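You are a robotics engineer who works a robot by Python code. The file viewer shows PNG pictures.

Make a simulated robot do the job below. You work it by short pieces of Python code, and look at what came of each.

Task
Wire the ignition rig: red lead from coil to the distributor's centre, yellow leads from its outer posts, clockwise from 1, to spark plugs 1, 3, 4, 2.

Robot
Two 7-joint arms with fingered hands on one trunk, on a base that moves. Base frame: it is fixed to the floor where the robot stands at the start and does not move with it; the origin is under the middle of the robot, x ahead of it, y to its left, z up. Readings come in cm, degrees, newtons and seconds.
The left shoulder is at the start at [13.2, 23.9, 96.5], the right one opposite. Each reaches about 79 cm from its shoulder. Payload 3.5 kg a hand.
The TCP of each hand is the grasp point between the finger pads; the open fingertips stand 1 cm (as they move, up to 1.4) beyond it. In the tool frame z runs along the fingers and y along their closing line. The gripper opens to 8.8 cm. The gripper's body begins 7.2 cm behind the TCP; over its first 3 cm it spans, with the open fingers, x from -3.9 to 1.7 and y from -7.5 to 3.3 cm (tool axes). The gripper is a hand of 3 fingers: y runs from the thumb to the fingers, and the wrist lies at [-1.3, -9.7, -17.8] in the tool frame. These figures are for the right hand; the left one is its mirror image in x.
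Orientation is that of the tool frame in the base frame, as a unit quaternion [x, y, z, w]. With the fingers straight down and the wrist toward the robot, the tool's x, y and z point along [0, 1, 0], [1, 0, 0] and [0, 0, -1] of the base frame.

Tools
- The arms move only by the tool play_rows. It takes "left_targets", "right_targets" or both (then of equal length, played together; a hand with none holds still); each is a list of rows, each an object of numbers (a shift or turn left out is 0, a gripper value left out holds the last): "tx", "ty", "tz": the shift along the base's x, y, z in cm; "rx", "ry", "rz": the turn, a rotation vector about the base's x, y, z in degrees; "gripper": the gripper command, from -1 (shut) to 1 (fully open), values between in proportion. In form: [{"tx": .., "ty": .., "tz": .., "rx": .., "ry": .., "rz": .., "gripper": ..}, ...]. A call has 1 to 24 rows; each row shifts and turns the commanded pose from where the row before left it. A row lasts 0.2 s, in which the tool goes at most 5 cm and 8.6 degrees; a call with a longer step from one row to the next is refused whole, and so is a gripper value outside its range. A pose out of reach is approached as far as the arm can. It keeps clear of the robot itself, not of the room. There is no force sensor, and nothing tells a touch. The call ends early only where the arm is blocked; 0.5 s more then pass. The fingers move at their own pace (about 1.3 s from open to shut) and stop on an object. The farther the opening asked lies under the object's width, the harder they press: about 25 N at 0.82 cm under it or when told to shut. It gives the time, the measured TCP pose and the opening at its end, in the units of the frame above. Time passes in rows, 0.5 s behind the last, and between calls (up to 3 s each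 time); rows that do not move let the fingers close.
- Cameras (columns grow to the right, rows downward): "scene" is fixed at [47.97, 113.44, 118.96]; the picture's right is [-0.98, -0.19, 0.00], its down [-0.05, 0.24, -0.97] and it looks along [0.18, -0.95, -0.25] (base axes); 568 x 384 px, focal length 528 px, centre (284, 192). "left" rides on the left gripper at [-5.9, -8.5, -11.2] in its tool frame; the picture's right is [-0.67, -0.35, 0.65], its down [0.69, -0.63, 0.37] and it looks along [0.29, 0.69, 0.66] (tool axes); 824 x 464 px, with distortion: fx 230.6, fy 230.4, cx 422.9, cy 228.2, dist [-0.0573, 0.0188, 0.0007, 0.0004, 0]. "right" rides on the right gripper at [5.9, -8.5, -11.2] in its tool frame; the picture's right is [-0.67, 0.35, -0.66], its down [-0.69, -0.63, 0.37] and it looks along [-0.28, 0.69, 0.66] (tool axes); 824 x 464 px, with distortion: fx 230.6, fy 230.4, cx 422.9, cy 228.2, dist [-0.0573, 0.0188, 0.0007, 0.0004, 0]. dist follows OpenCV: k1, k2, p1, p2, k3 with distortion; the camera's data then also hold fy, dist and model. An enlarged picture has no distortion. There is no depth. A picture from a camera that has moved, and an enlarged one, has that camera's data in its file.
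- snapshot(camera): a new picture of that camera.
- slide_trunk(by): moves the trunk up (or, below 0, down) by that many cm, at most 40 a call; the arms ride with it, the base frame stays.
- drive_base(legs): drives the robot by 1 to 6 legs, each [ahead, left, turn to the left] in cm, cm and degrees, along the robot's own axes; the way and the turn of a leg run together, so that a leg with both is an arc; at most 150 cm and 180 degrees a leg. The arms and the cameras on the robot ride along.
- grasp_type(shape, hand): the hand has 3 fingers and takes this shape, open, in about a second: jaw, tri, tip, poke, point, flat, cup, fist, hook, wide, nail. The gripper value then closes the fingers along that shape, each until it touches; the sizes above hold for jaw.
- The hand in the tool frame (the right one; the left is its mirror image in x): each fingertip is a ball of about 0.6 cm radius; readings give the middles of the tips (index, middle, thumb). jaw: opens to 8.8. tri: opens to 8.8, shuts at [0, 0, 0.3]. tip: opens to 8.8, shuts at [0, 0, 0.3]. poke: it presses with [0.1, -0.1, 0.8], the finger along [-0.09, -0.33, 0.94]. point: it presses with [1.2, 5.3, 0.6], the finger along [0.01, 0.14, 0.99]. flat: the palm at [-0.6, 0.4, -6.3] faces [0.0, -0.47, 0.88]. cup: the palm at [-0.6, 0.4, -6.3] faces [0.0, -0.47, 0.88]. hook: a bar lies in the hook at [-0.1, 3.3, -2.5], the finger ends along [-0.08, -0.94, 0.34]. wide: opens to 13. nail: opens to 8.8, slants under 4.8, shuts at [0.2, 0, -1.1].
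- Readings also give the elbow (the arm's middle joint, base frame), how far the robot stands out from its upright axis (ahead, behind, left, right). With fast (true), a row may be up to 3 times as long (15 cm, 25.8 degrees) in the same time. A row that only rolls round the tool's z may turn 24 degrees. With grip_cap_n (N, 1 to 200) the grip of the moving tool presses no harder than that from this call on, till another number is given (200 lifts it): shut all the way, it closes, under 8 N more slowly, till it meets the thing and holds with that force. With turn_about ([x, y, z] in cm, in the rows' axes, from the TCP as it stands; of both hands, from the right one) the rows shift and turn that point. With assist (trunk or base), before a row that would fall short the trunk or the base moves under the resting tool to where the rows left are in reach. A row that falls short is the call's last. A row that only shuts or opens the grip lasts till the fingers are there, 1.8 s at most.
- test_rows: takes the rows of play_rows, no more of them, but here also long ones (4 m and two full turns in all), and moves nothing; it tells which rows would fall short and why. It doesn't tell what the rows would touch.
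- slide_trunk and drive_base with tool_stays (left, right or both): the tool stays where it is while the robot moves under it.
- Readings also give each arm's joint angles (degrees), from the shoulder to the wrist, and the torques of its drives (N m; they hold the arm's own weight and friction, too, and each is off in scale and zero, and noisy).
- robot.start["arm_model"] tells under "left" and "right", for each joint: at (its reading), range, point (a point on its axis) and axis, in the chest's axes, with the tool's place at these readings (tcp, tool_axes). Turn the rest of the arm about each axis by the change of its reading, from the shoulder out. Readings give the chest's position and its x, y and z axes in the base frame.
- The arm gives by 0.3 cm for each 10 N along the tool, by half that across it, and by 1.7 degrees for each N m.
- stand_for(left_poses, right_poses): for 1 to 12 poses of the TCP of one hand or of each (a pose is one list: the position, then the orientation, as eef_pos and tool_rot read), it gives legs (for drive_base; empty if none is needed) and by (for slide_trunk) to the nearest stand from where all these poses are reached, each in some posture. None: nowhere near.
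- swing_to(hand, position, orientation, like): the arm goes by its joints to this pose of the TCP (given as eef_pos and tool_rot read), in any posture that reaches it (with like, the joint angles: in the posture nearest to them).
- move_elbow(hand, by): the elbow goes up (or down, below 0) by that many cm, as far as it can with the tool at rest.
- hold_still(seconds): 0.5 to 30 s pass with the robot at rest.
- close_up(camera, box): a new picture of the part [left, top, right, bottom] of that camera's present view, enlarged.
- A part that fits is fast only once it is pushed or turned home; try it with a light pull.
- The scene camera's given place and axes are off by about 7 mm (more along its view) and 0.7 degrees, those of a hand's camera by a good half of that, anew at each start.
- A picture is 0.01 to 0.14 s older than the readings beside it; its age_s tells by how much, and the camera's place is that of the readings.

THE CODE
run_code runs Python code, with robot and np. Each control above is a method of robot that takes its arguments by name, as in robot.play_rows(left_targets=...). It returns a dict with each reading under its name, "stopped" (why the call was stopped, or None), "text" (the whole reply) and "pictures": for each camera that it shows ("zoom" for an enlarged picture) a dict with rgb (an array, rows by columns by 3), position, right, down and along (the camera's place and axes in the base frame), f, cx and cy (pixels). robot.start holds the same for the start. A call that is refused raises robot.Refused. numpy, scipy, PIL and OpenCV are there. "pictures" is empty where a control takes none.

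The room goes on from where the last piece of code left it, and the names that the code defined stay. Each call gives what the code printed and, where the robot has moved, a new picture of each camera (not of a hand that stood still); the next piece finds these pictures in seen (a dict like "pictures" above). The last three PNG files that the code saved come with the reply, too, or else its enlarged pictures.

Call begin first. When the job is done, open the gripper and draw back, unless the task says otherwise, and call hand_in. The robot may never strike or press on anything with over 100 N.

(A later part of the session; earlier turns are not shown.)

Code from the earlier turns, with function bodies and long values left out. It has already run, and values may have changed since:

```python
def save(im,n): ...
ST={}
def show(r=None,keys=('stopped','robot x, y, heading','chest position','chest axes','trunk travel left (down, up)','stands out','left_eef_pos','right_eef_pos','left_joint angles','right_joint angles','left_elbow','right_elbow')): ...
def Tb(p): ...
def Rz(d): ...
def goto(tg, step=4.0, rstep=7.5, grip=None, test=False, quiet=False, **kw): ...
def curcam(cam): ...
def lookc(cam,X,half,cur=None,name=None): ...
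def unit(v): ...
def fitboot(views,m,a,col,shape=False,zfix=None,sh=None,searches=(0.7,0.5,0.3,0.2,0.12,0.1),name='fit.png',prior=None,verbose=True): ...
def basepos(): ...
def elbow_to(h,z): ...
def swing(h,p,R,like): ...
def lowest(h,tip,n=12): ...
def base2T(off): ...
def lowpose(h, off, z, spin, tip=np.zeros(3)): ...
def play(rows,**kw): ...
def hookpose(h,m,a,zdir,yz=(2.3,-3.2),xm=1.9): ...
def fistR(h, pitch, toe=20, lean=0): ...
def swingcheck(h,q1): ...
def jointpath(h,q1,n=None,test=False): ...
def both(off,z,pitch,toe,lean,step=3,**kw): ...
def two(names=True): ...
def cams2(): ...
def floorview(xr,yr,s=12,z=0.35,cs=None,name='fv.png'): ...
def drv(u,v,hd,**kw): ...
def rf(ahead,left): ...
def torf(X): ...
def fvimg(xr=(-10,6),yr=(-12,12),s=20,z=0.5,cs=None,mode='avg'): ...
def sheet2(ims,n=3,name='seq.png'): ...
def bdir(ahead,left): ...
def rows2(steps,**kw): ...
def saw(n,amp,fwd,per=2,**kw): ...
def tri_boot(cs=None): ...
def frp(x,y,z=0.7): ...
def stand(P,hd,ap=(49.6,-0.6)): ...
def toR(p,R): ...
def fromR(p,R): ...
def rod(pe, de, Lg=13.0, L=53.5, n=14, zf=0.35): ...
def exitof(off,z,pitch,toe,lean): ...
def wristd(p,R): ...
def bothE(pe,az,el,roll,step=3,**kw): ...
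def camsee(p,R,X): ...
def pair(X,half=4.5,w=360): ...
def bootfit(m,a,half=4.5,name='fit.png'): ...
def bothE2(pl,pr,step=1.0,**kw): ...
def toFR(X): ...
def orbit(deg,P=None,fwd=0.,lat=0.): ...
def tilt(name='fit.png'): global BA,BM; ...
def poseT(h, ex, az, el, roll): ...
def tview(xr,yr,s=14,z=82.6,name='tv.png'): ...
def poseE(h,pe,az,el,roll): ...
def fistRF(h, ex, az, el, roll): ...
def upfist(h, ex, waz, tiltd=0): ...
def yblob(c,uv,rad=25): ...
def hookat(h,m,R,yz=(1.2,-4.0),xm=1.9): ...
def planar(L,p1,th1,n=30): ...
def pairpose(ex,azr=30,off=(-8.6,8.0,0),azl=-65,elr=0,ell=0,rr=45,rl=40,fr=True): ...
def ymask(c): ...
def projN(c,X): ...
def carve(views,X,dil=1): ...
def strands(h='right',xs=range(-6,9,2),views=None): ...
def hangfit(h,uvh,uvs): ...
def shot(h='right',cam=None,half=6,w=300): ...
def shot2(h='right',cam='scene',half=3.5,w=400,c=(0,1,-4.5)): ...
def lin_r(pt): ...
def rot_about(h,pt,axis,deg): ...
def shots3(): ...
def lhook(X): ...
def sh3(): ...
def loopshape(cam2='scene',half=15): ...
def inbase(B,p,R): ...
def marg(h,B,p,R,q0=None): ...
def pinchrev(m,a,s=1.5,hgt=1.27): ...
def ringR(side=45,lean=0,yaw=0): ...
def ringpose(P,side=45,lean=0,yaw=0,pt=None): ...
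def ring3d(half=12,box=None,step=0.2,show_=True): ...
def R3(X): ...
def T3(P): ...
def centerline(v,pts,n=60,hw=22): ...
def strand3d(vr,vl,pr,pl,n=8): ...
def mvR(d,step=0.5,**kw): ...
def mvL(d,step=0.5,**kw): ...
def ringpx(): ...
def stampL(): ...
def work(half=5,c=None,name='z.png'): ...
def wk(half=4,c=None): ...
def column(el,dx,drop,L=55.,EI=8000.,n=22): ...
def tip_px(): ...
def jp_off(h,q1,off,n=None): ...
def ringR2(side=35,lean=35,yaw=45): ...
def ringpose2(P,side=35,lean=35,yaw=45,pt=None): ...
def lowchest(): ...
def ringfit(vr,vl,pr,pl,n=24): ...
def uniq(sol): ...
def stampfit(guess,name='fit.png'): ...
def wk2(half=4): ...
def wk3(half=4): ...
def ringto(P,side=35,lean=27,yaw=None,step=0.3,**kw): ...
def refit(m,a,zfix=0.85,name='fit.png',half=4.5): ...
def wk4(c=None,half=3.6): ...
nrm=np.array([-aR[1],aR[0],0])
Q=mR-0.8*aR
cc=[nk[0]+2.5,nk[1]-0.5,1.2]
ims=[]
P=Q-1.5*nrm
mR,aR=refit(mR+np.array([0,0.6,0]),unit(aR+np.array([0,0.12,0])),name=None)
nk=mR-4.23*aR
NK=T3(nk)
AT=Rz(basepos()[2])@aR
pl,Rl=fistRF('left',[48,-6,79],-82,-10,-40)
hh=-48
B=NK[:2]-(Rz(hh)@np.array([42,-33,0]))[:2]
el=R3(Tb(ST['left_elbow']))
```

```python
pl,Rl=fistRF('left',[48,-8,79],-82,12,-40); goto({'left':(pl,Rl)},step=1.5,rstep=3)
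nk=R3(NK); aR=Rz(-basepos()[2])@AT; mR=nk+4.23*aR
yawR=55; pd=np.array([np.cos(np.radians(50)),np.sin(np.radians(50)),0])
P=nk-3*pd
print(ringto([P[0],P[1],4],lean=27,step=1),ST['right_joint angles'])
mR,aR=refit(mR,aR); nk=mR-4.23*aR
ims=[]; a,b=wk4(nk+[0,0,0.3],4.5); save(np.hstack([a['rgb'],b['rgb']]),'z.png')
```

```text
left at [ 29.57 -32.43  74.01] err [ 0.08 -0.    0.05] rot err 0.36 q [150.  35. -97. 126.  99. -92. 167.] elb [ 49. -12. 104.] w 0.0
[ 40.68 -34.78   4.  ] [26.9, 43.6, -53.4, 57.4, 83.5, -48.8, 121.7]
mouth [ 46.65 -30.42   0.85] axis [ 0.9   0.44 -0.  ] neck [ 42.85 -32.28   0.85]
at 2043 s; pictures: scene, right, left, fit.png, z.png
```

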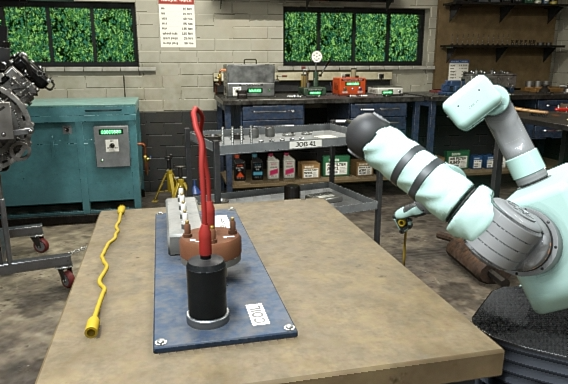

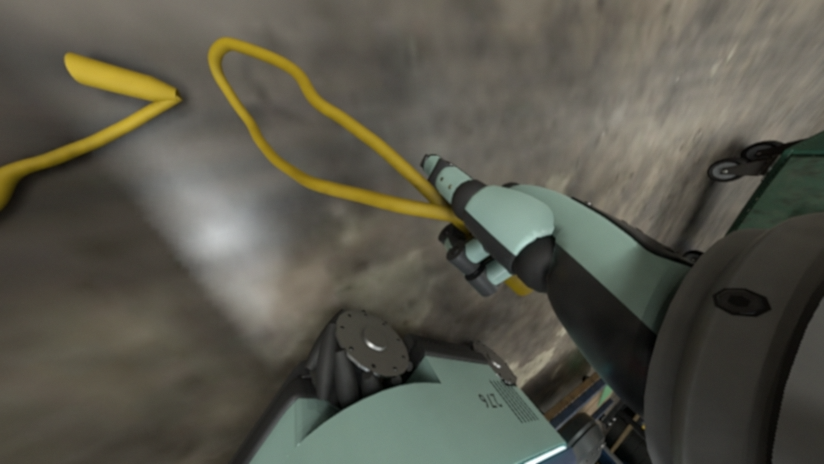

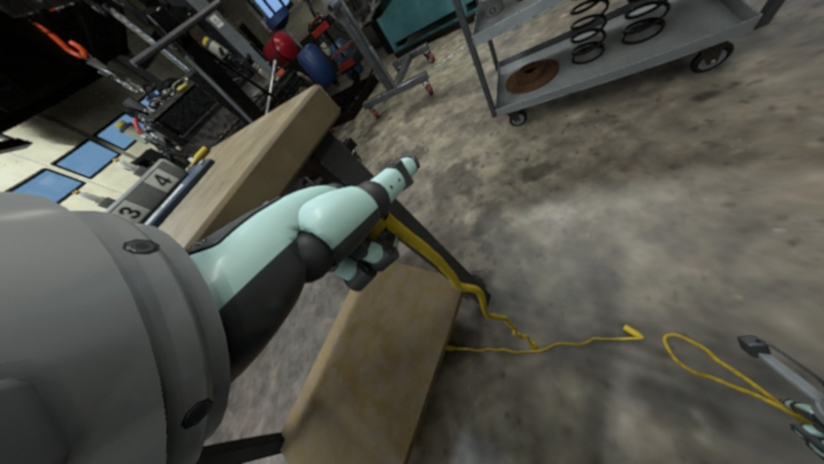

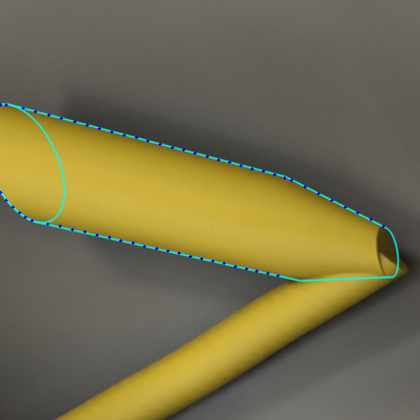

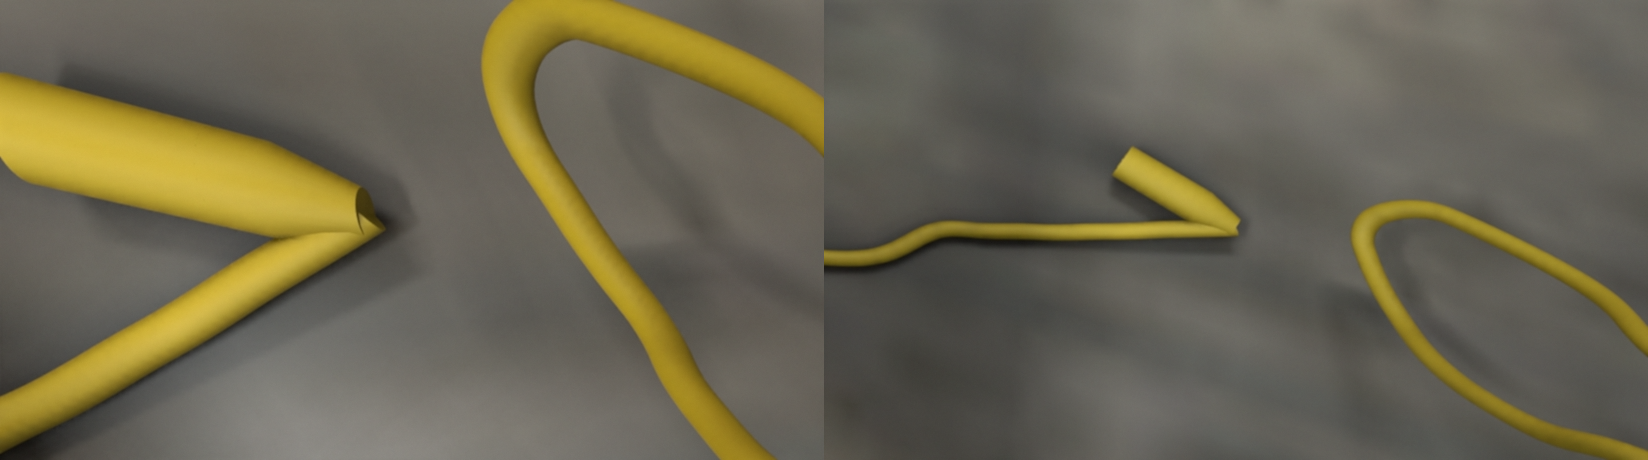

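```python
def ringsig():
    c=curcam('right'); m=ymask(c); o=[]
    for x in [270,300,340]:
        col=np.nonzero(m[:230,x])[0]
        if len(col)==0: o.append(None); continue
        gs=np.split(col,np.nonzero(np.diff(col)>2)[0]+1); o.append([round(float(g.mean()),1) for g in gs])
    return o
SD,LN=42,30
lat=np.array([-pd[1],pd[0],0])
P=nk-1.6*pd
ims=[]
for zz in [3.0,2.4,2.0,1.7,1.4,1.1]:
    print(ringto([P[0],P[1],zz],side=SD,lean=LN,step=0.5),ringsig())
    if zz in (2.4,1.7,1.4,1.1): wk4(nk+[0,0,0.3],3.6)
sheet2(ims,2); print(ST['right_joint angles'])
```

```text
[ 42.07 -33.53   3.04] [[59.0, 151.5], [77.0, 176.0], [117.0, 190.5]]
[ 41.83 -33.52   2.4 ] [[59.0, 151.5], [77.0, 176.0], [117.0, 190.5]]
[ 41.79 -33.47   1.88] [[60.5, 152.5], [78.0, 177.0], [118.0, 190.5]]
[ 41.81 -33.42   1.77] [[60.5, 152.0], [78.0, 177.0], [118.0, 190.5]]
[ 41.7  -33.79   1.41] [[59.5, 154.5], [77.5, 179.0], [117.0, 192.5]]
[ 42.05 -33.21   1.12] [[50.0, 155.0], [65.5, 184.5], [110.5, 195.5]]
[28.2, 31.3, -50.8, 39.1, 82.3, -34.7, 107.6]
at 2053 s; pictures: scene, right, seq.png
```

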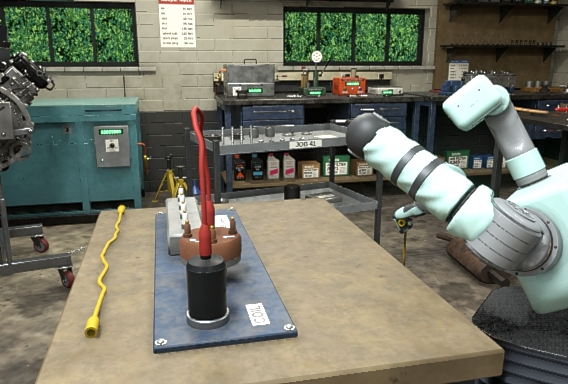

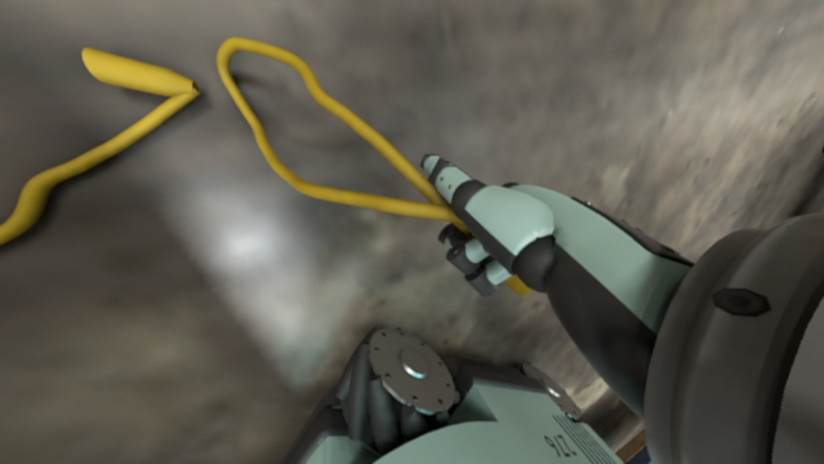

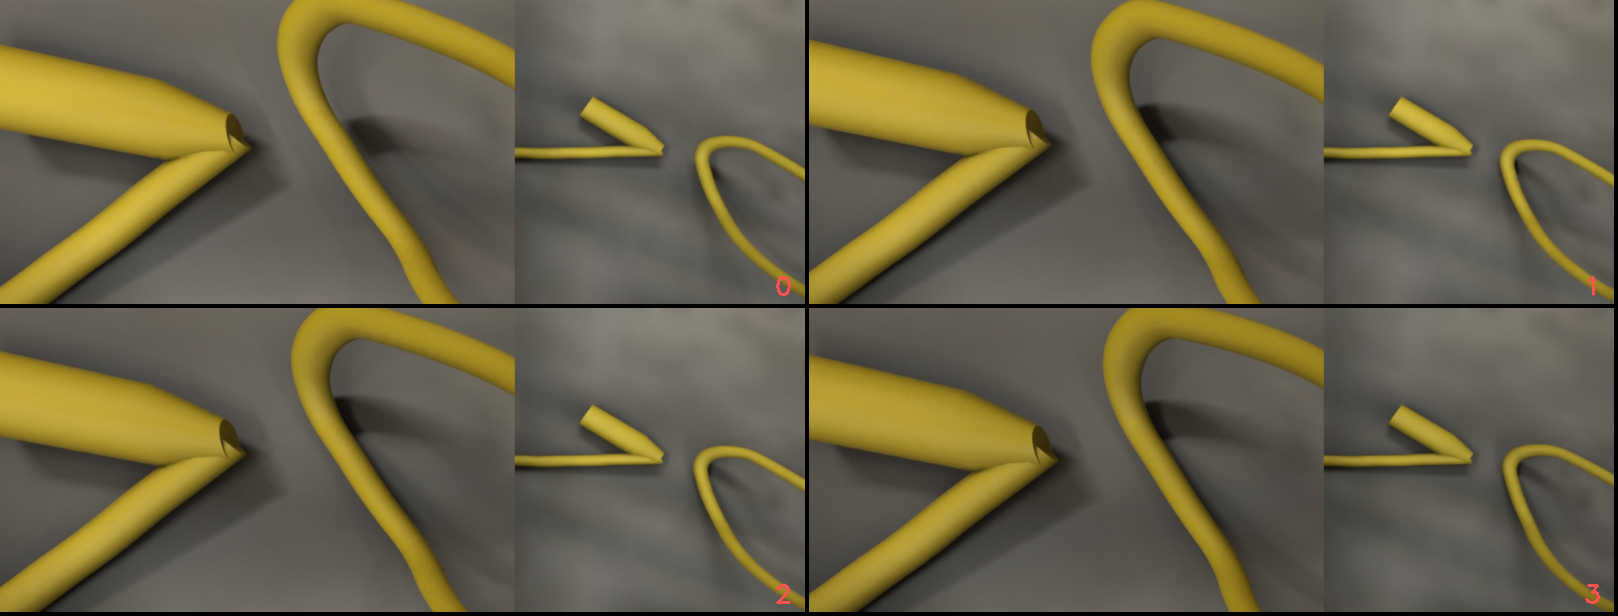

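```python
ims=[]
P=nk-1.6*pd; print(ringto([P[0],P[1],1.9],side=SD,lean=LN))
for d,zz in [(-0.6,1.6),(0.1,1.5),(0.7,1.5),(1.3,1.6),(1.9,1.75),(2.5,1.9)]:
    P=nk+d*pd; print(d,ringto([P[0],P[1],zz],side=SD,lean=LN),ringsig()); wk4(nk+0.6*pd+[0,0,0.3],3.6)
sheet2(ims,2); print(ST['right_joint angles'])
```

```text
[ 41.81 -33.67   1.91]
-0.6 [ 42.39 -32.77   1.53] [[60.0, 152.5], [78.0, 177.0], [118.0, 190.5]]
0.1 [ 42.96 -32.11   1.52] [[53.5, 149.5], [69.0, 179.5], [113.0, 192.5]]
0.7 [ 43.32 -31.72   1.41] [[48.5, 142.0], [61.5, 180.5], [109.0, 194.5]]
1.3 [ 43.74 -31.27   1.72] [[44.5, 126.0], [56.0, 177.5], [106.0, 193.5]]
1.9 [ 44.03 -30.68   1.8 ] [[39.0, 106.0], [47.5, 178.5], [100.5, 195.5]]
2.5 [ 44.58 -30.53   1.93] [[39.5, 93.0], [44.5, 181.0], [98.0, 197.0]]
[30.4, 31.6, -53.0, 45.1, 74.1, -38.3, 122.3]
at 2060 s; pictures: scene, right, seq.png
```

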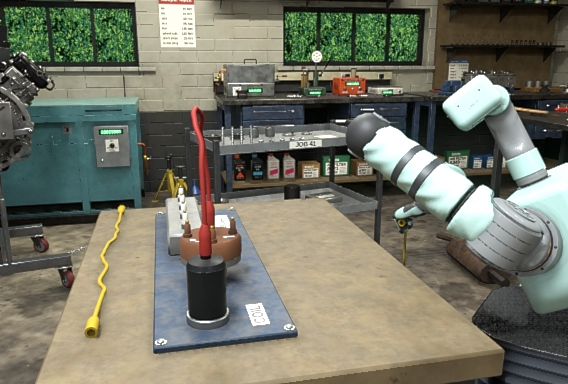

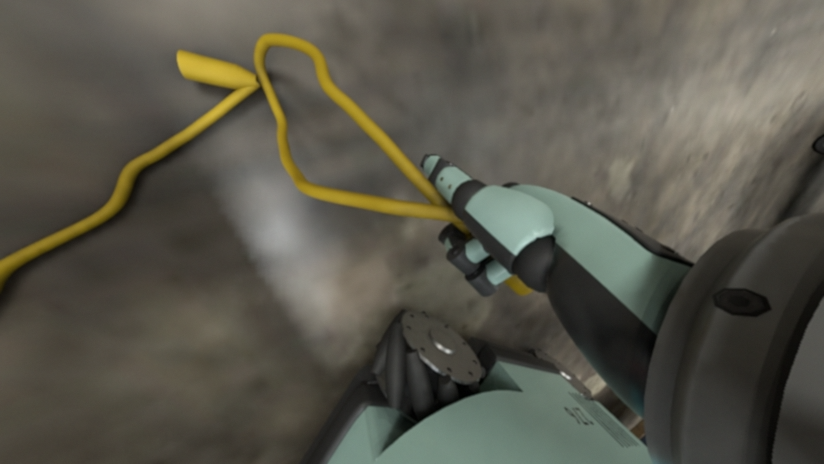

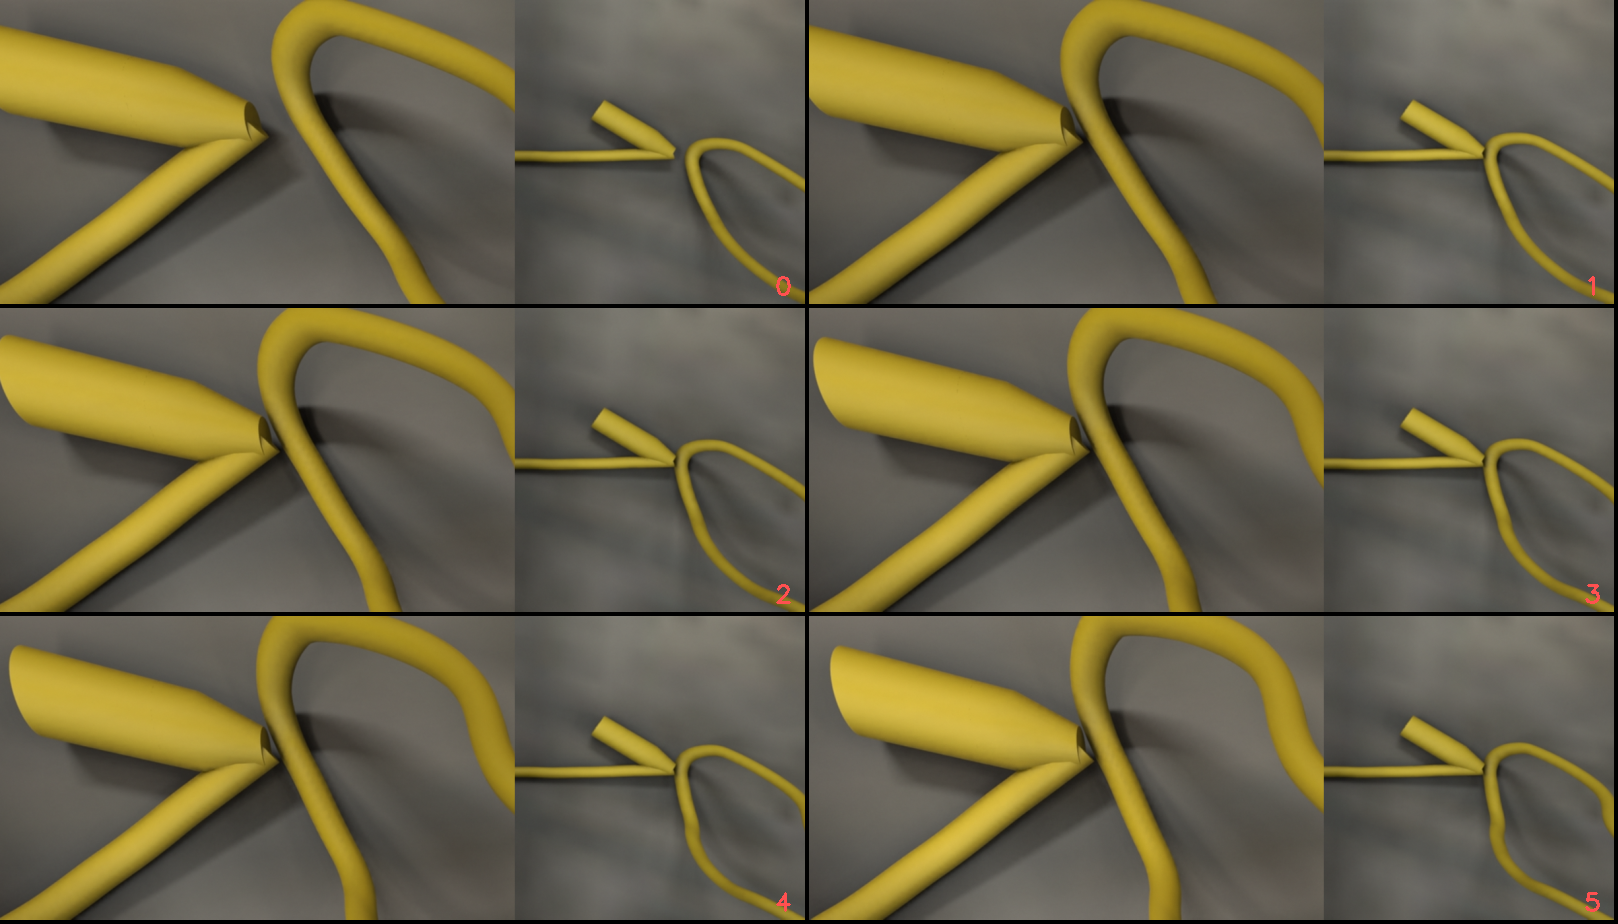

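```python
ims=[]
for d,zz in [(2.7,2.25),(3.0,2.55),(3.4,2.8),(3.8,3.0),(4.3,3.2),(4.8,3.35)]:
    P=nk+d*pd; print(d,ringto([P[0],P[1],zz],side=SD,lean=LN),ringsig()); wk4(nk+0.8*pd+[0,0,0.3],3.6)
sheet2(ims,2); print(ST['right_joint angles'])
```

```text
2.7 [ 44.33 -30.28   2.15] [[42.0, 86.0], [48.0, 164.5], [101.0, 190.0]]
3.0 [ 44.89 -30.01   2.49] [[64.0], [46.5, 158.0], [99.0, 189.5]]
3.4 [ 44.98 -29.65   2.84] [[80.0], [48.5, 136.0], [101.0, 183.5]]
3.8 [ 45.39 -29.37   3.19] [[83.0], [49.0, 122.0], [98.5, 182.0]]
4.3 [ 45.59 -29.04   3.09] [[81.0], [46.0, 110.0], [96.0, 180.5]]
4.8 [ 46.01 -28.57   3.29] [[81.5], [44.5, 86.0], [83.0, 179.5]]
[31.5, 34.1, -56.0, 52.2, 71.3, -40.8, 131.7]
at 2065 s; pictures: scene, right, seq.png
```

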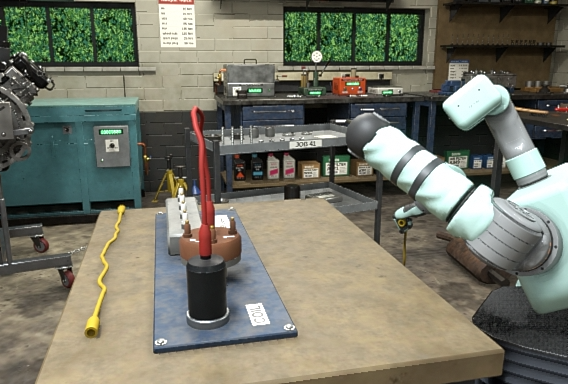

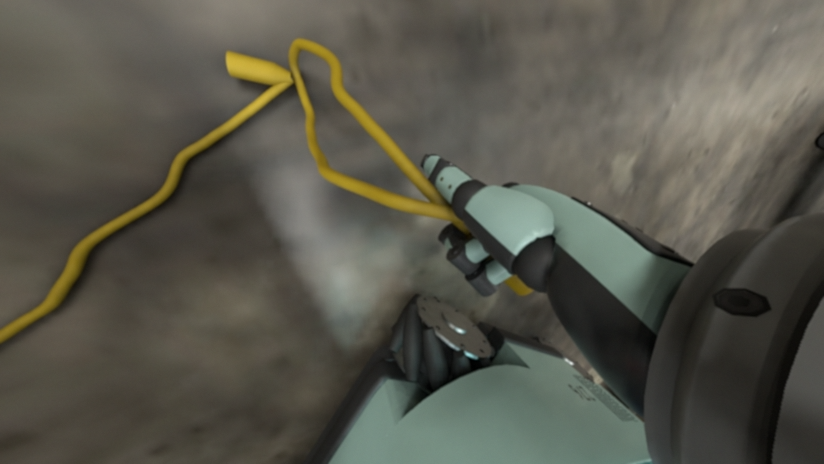

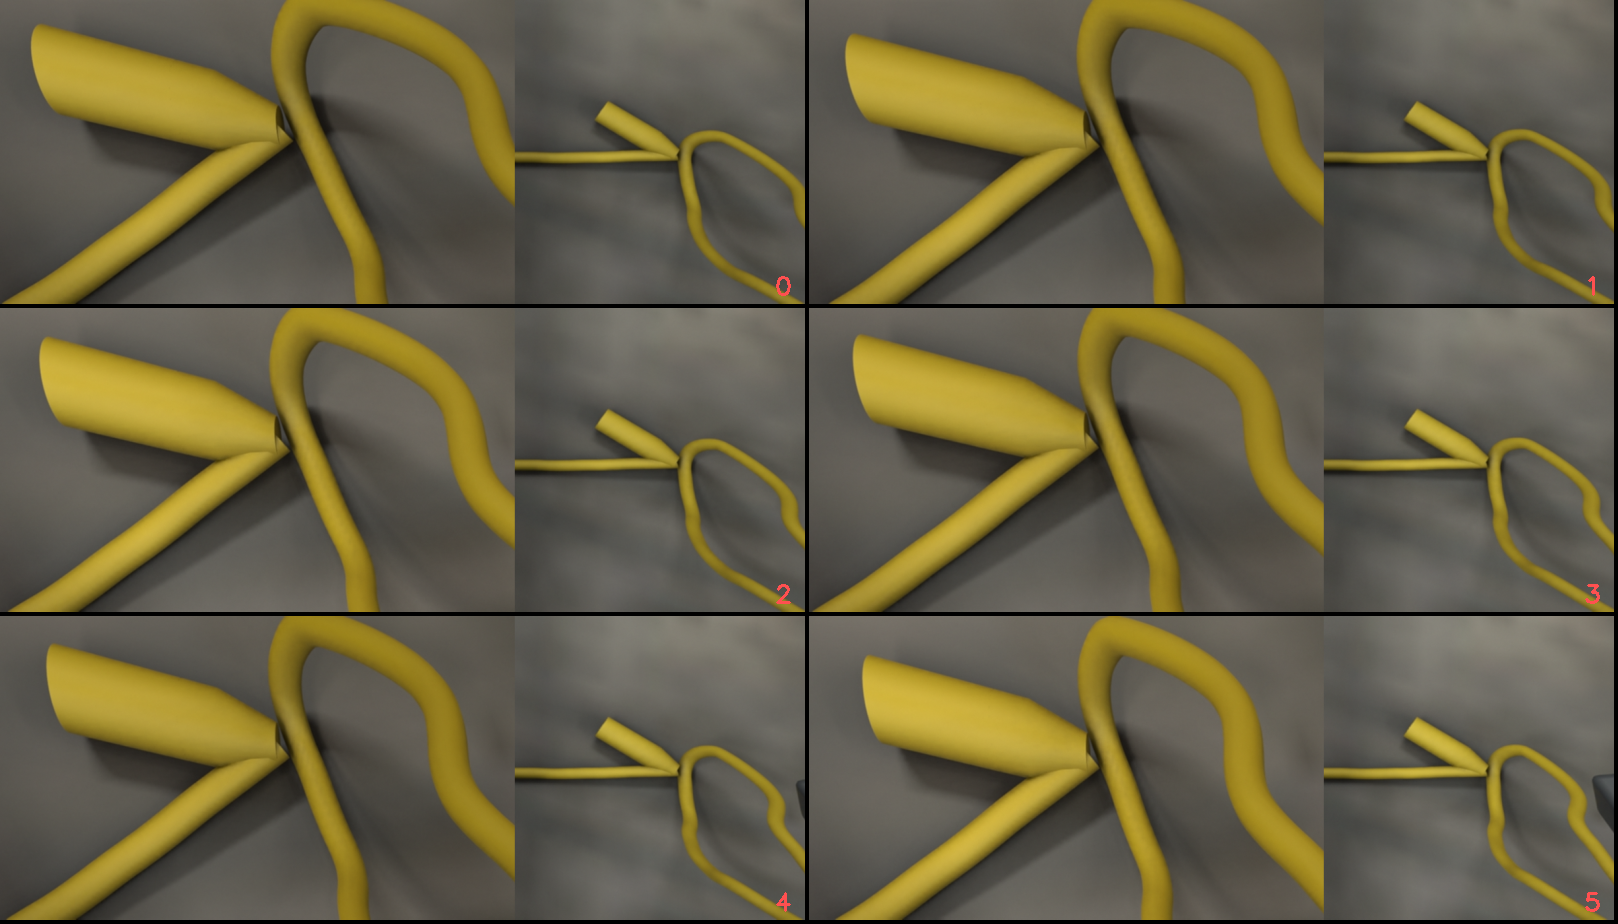

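```python
a=lookc('right',T3(nk),1.8); b=lookc('left',T3(nk),1.8); save(np.hstack([a['rgb'],b['rgb']]),'z.png')
ims=[]
for d,l,zz in [(4.8,1.0,3.4),(4.8,-1.0,3.4),(4.8,1.5,3.6),(4.8,-1.5,3.6)]:
    P=nk+d*pd+l*lat; print(d,ringto([P[0],P[1],zz],side=SD,lean=LN,step=0.6),ringsig()); wk4(nk+0.8*pd+[0,0,0.3],3.6)
sheet2(ims,2)
```

```text
4.8 [ 45.12 -28.05   3.43] [[71.0], [41.5, 83.5], [81.0, 173.0]]
4.8 [ 46.61 -29.17   3.38] [[84.0, 110.5], [75.0], [84.5, 189.5]]
4.8 [ 44.95 -27.59   3.54] [[65.5], [36.0, 82.0], [77.5, 172.0]]
4.8 [ 47.04 -29.43   3.83] [[93.5, 125.5], [104.0], [89.0, 192.0]]
at 2070 s; pictures: scene, right, z.png, seq.png
```

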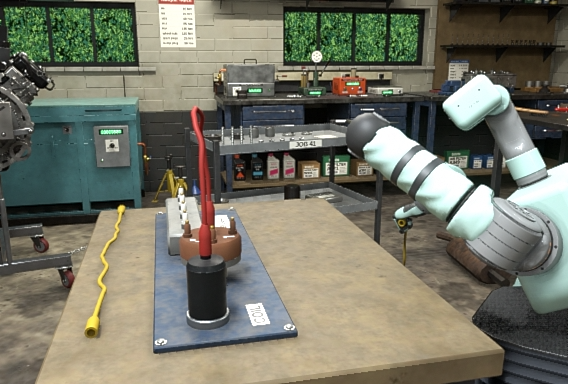

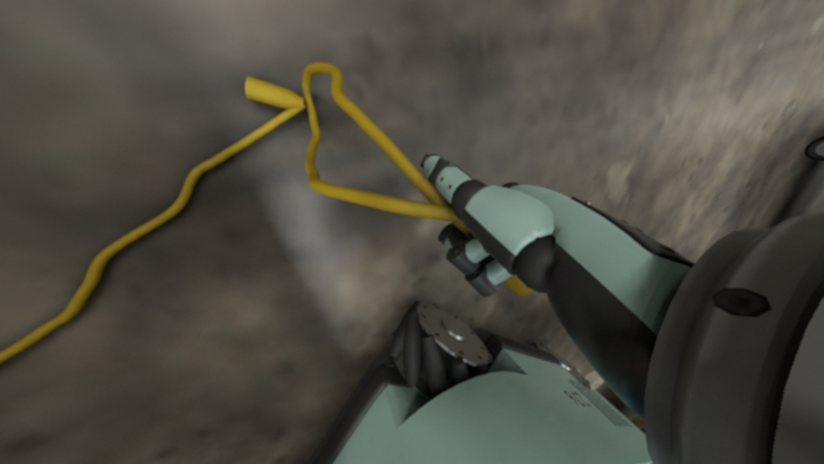

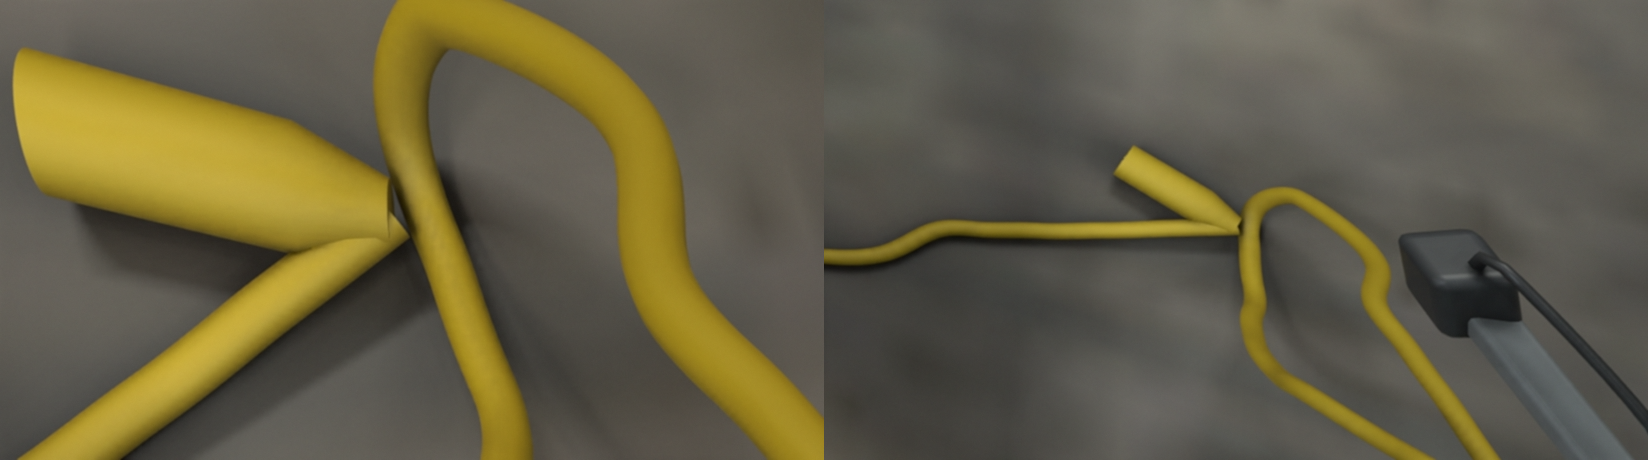

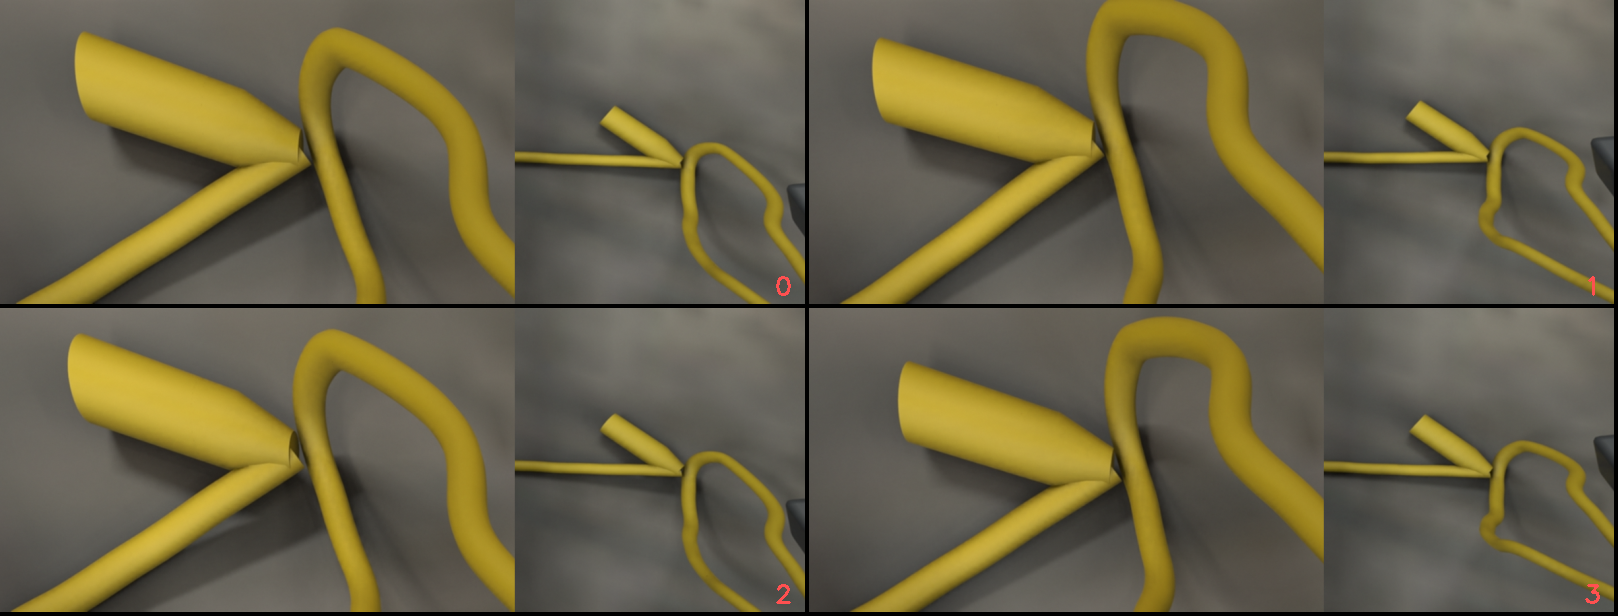

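```python
ims=[]
for d,l,zz in [(5.0,0.0,3.9),(5.2,0,4.4),(5.4,0,4.9),(5.6,0,5.4)]:
    P=nk+d*pd+l*lat; print(d,ringto([P[0],P[1],zz],side=SD,lean=LN,step=0.25),ringsig()); wk4(nk+0.8*pd+[0,0,0.8],3.6)
sheet2(ims,2)
```

```text
5.0 [ 46.03 -28.67   3.74] [[77.5, 103.5], [73.0], [84.5, 180.0]]
5.2 [ 46.13 -28.08   4.43] [[78.4], [68.0], [81.0, 174.5]]
5.4 [ 46.51 -28.28   4.87] [[80.5], [71.0], [82.5, 174.5]]
5.6 [ 46.5  -28.05   5.4 ] [[75.5], [44.0, 84.0], [80.0, 173.5]]
at 2075 s; pictures: scene, right, seq.png
```

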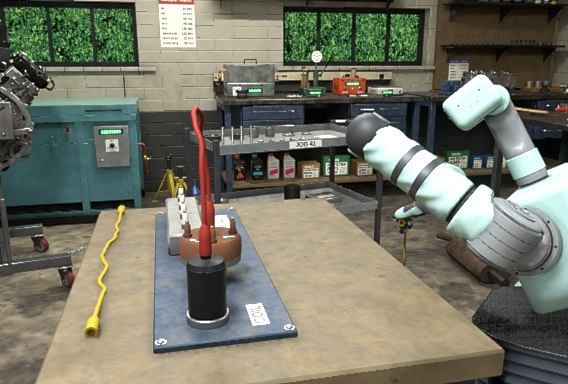

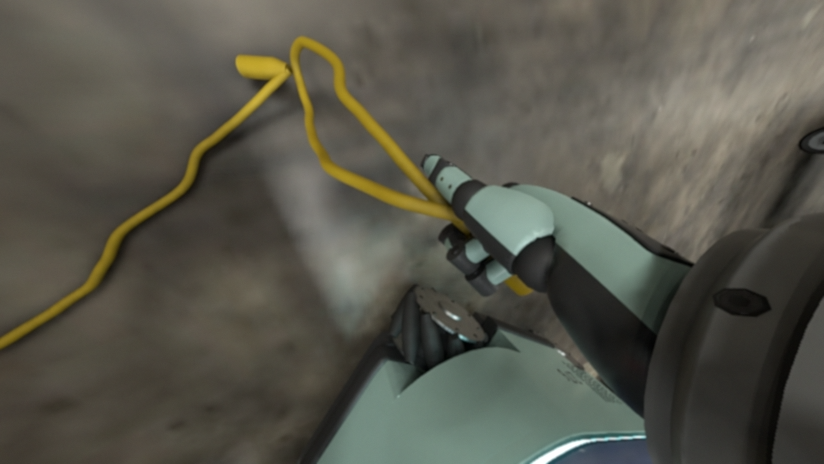

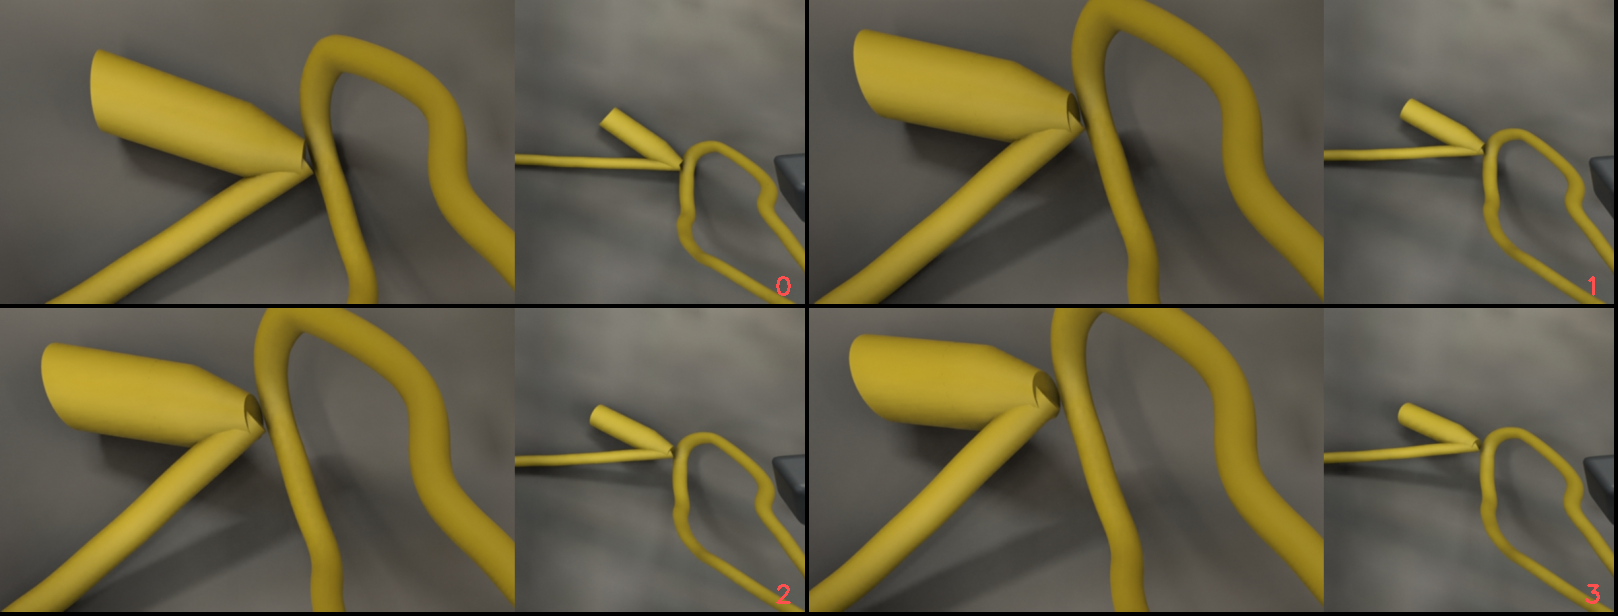

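```python
a=lookc('right',T3(nk+1.5*pd+[0,0,1]),3.2); b=lookc('left',T3(nk+1.5*pd+[0,0,1]),3.2)
M=Rz(basepos()[2])
m_,a_=fitboot([a,b],T3(mR+[0.2,-0.2,0.1]),M@unit(aR+[0,0,-0.3]),'y',searches=(0.7,0.5,0.3,0.2,0.12,0.1)); print(R3(m_),M.T@a_,R3(m_-4.23*a_))
save(np.hstack([a['rgb'],b['rgb']]),'z.png'); print(ringsig())
```

```text
mouth [ 11.38 -48.14   0.87] axis [0.801, -0.304, -0.515] n [18, 71] med 0.012 sd [0.015, 0.012, 0.049, 0.006, 0.024] 
[ 47.04 -30.73   0.87] [ 0.76  0.4  -0.52] [ 43.83 -32.41   3.05]
[[75.5], [44.0, 84.0], [80.0, 173.5]]
at 2075 s; pictures: fit.png, z.png
```

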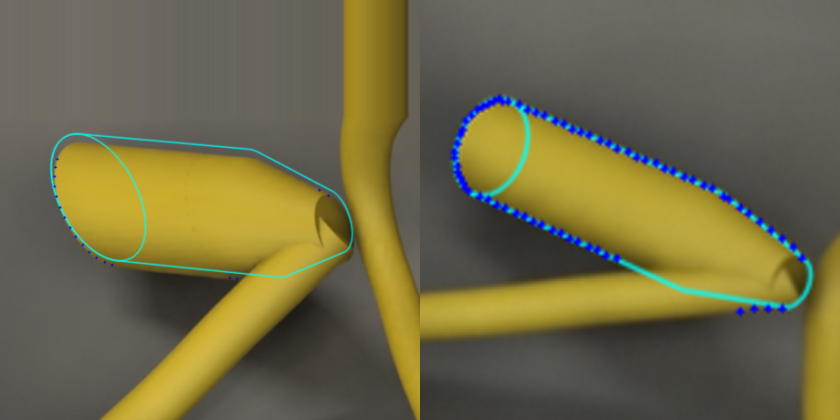

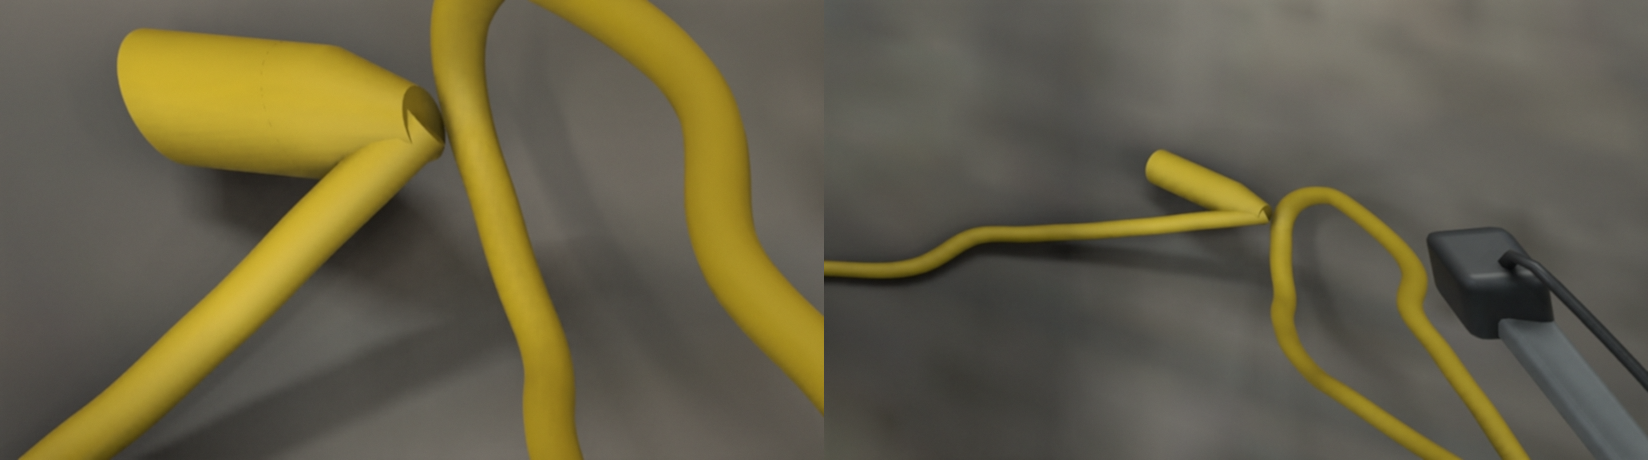

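```python
def ringF(lean,dl,lift=0.0,adv=0.0,l=0.0,step=0.25,side=None):
    # preload dl (cm) along the ring normal, actual strand 'lift' above floor, 'adv' beyond the neck
    an=np.radians(lean-4-(dl-5.3)*2.0)
    P=nk+(adv+dl*np.cos(an))*pd+l*lat
    return ringto([P[0],P[1],1.45+lift+dl*np.sin(an)],side=SD if side is None else side,lean=lean,step=step)
ims=[]; cc=nk+0.8*pd+[0,0,0.5]
for lean,dl,lift in [(30,5.6,0.9),(30,5.6,0.4),(36,5.6,0.4),(42,5.6,0.4)]:
    print(lean,ringF(lean,dl,lift),ringsig(),ST['right_joint angles'][3],ST['stopped']); wk4(cc,3.2)
sheet2(ims,2)
```

```text
30 [ 45.91 -28.21   4.81] [[79.0], [53.0, 83.0], [83.0, 175.5]] 59.5 None
30 [ 46.08 -28.48   4.08] [[75.0, 97.0], [72.5], [84.5, 176.5]] 56.8 None
36 [ 46.01 -28.73   5.01] [[74.0, 98.0], [71.0], [83.0, 176.0]] 54.6 None
42 [ 45.61 -28.95   4.95] [[71.0, 95.0], [68.0], [81.5, 175.0]] 46.4 None
at 2081 s; pictures: scene, right, seq.png
```

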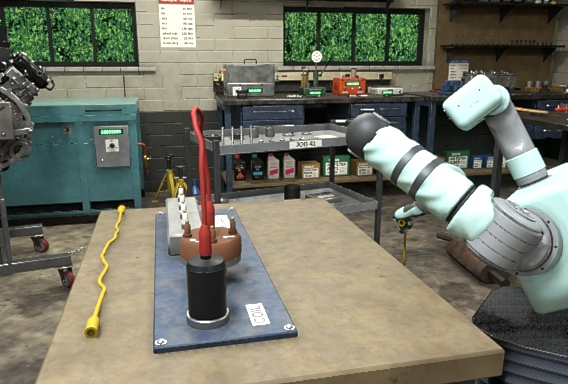

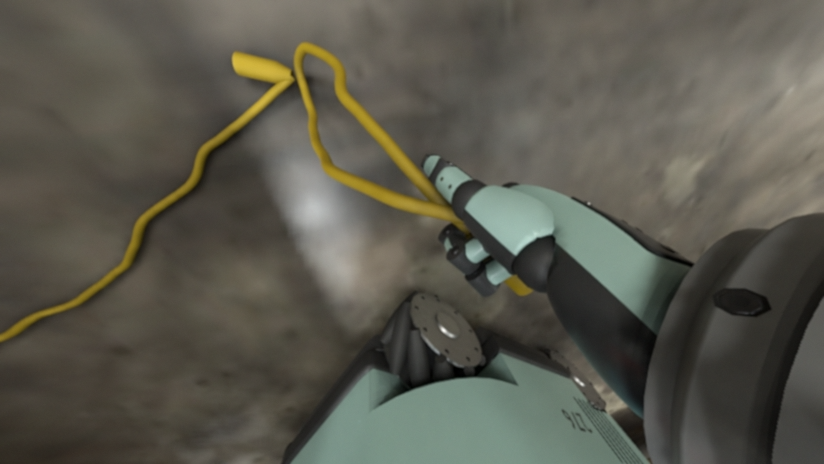

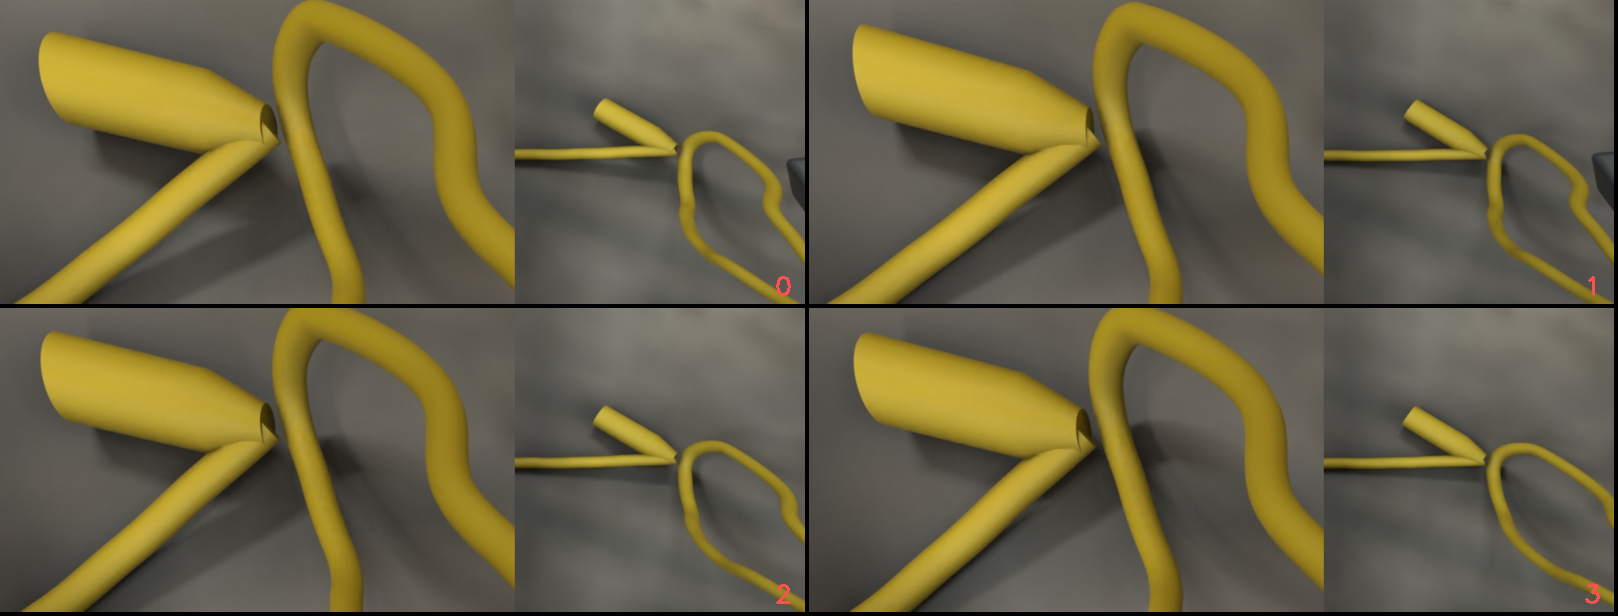

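```python
print(ringF(42,4,0.0,step=0.4)); print(ringF(38,2,0.1,step=0.4)); print(ringF(30,0,0.8,adv=-2,step=0.6))
print(ringF(10,0,1.5,adv=-2,step=0.8),ST['right_joint angles'])
mR,aR=refit(mR,aR,name=None); nk=mR-4.23*aR
ims=[]
for lift in [0.9,0.5,0.2,-0.1,-0.4]:
    print(lift,ringF(10,0,lift,adv=-1.6,step=0.4),ringsig())
    if lift in (0.5,-0.1): wk4(nk+[0,0,0.3],3.2)
sheet2(ims,2)
```

```text
[ 44.82 -29.85   4.24]
[ 43.96 -31.08   2.91]
[ 41.53 -34.02   2.37]
[ 41.46 -33.55   2.79] [36.1, 34.4, -63.4, 57.4, 65.3, -64.4, 163.3]
mouth [ 46.87 -30.61   0.85] axis [ 0.91  0.42 -0.  ] neck [ 43.02 -32.38   0.86]
0.9 [ 41.87 -33.87   2.14] [[87.0, 179.5], [117.5, 191.5], [139.0, 197.5]]
0.5 [ 42.35 -33.56   2.25] [[80.5, 177.5], [110.5, 191.5], [135.0, 197.0]]
0.2 [ 41.88 -33.62   1.61] [[71.5, 182.5], [103.0, 195.0], [129.5, 200.5]]
-0.1 [ 42.02 -33.62   1.31] [[77.0, 175.5], [109.0, 188.5], [134.0, 195.5]]
-0.4 [ 41.88 -33.48   1.02] [[79.0, 176.5], [111.0, 189.5], [134.0, 196.5]]
at 2091 s; pictures: scene, right, seq.png
```

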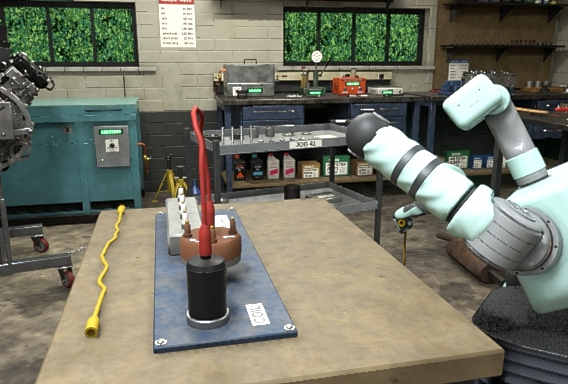

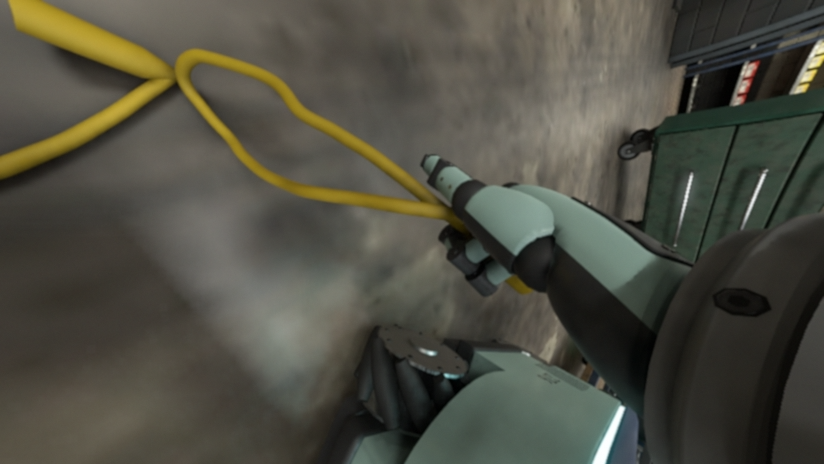

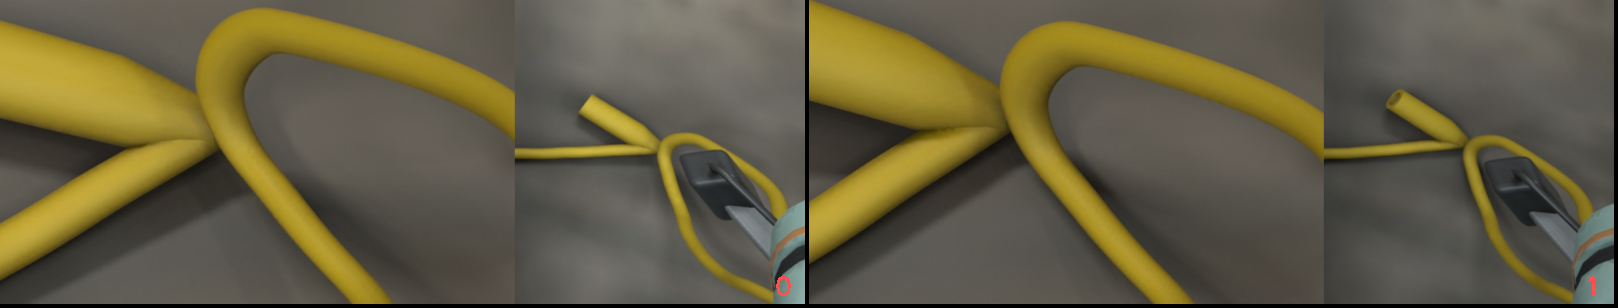

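```python
print(ringF(10,0,1.6,adv=-1.6,step=0.4)); print(ringF(10,0,1.6,adv=-3.6,step=0.5))
mR,aR=refit(mR,aR,name=None); nk=mR-4.23*aR
robot.hold_still(seconds=1.5)
ims=[]
for lift in [1.0,0.6,0.3,0.0,-0.3,-0.6]:
    print(lift,ringF(10,0,lift,adv=-3.4,step=0.4),ringsig())
    if lift in (0.6,0.3,0.0,-0.3): wk4(nk+[0,0,0.3],3.2)
sheet2(ims,2)
```

```text
[ 41.98 -33.63   2.94]
[ 40.8  -35.06   3.13]
mouth [ 47.59 -31.29   0.85] axis [ 0.93  0.38 -0.  ] neck [ 43.68 -32.89   0.85]
1.0 [ 41.31 -35.4    2.51] [[85.0, 178.5], [114.5, 190.5], [137.0, 197.0]]
0.6 [ 41.49 -35.54   1.93] [[84.0, 177.5], [114.0, 190.5], [137.0, 197.0]]
0.3 [ 41.65 -35.59   1.7 ] [[85.0, 178.5], [115.0, 191.5], [137.0, 197.0]]
0.0 [ 41.43 -35.52   1.64] [[86.0, 179.5], [115.5, 191.5], [138.0, 198.0]]
-0.3 [ 41.45 -35.51   1.  ] [[77.0, 183.5], [106.0, 197.0], [131.5, 201.0]]
-0.6 [ 41.67 -35.57   0.91] [[74.0, 187.0], [102.0, 200.0], [128.5, 203.5]]
at 2101 s; pictures: scene, right, seq.png
```

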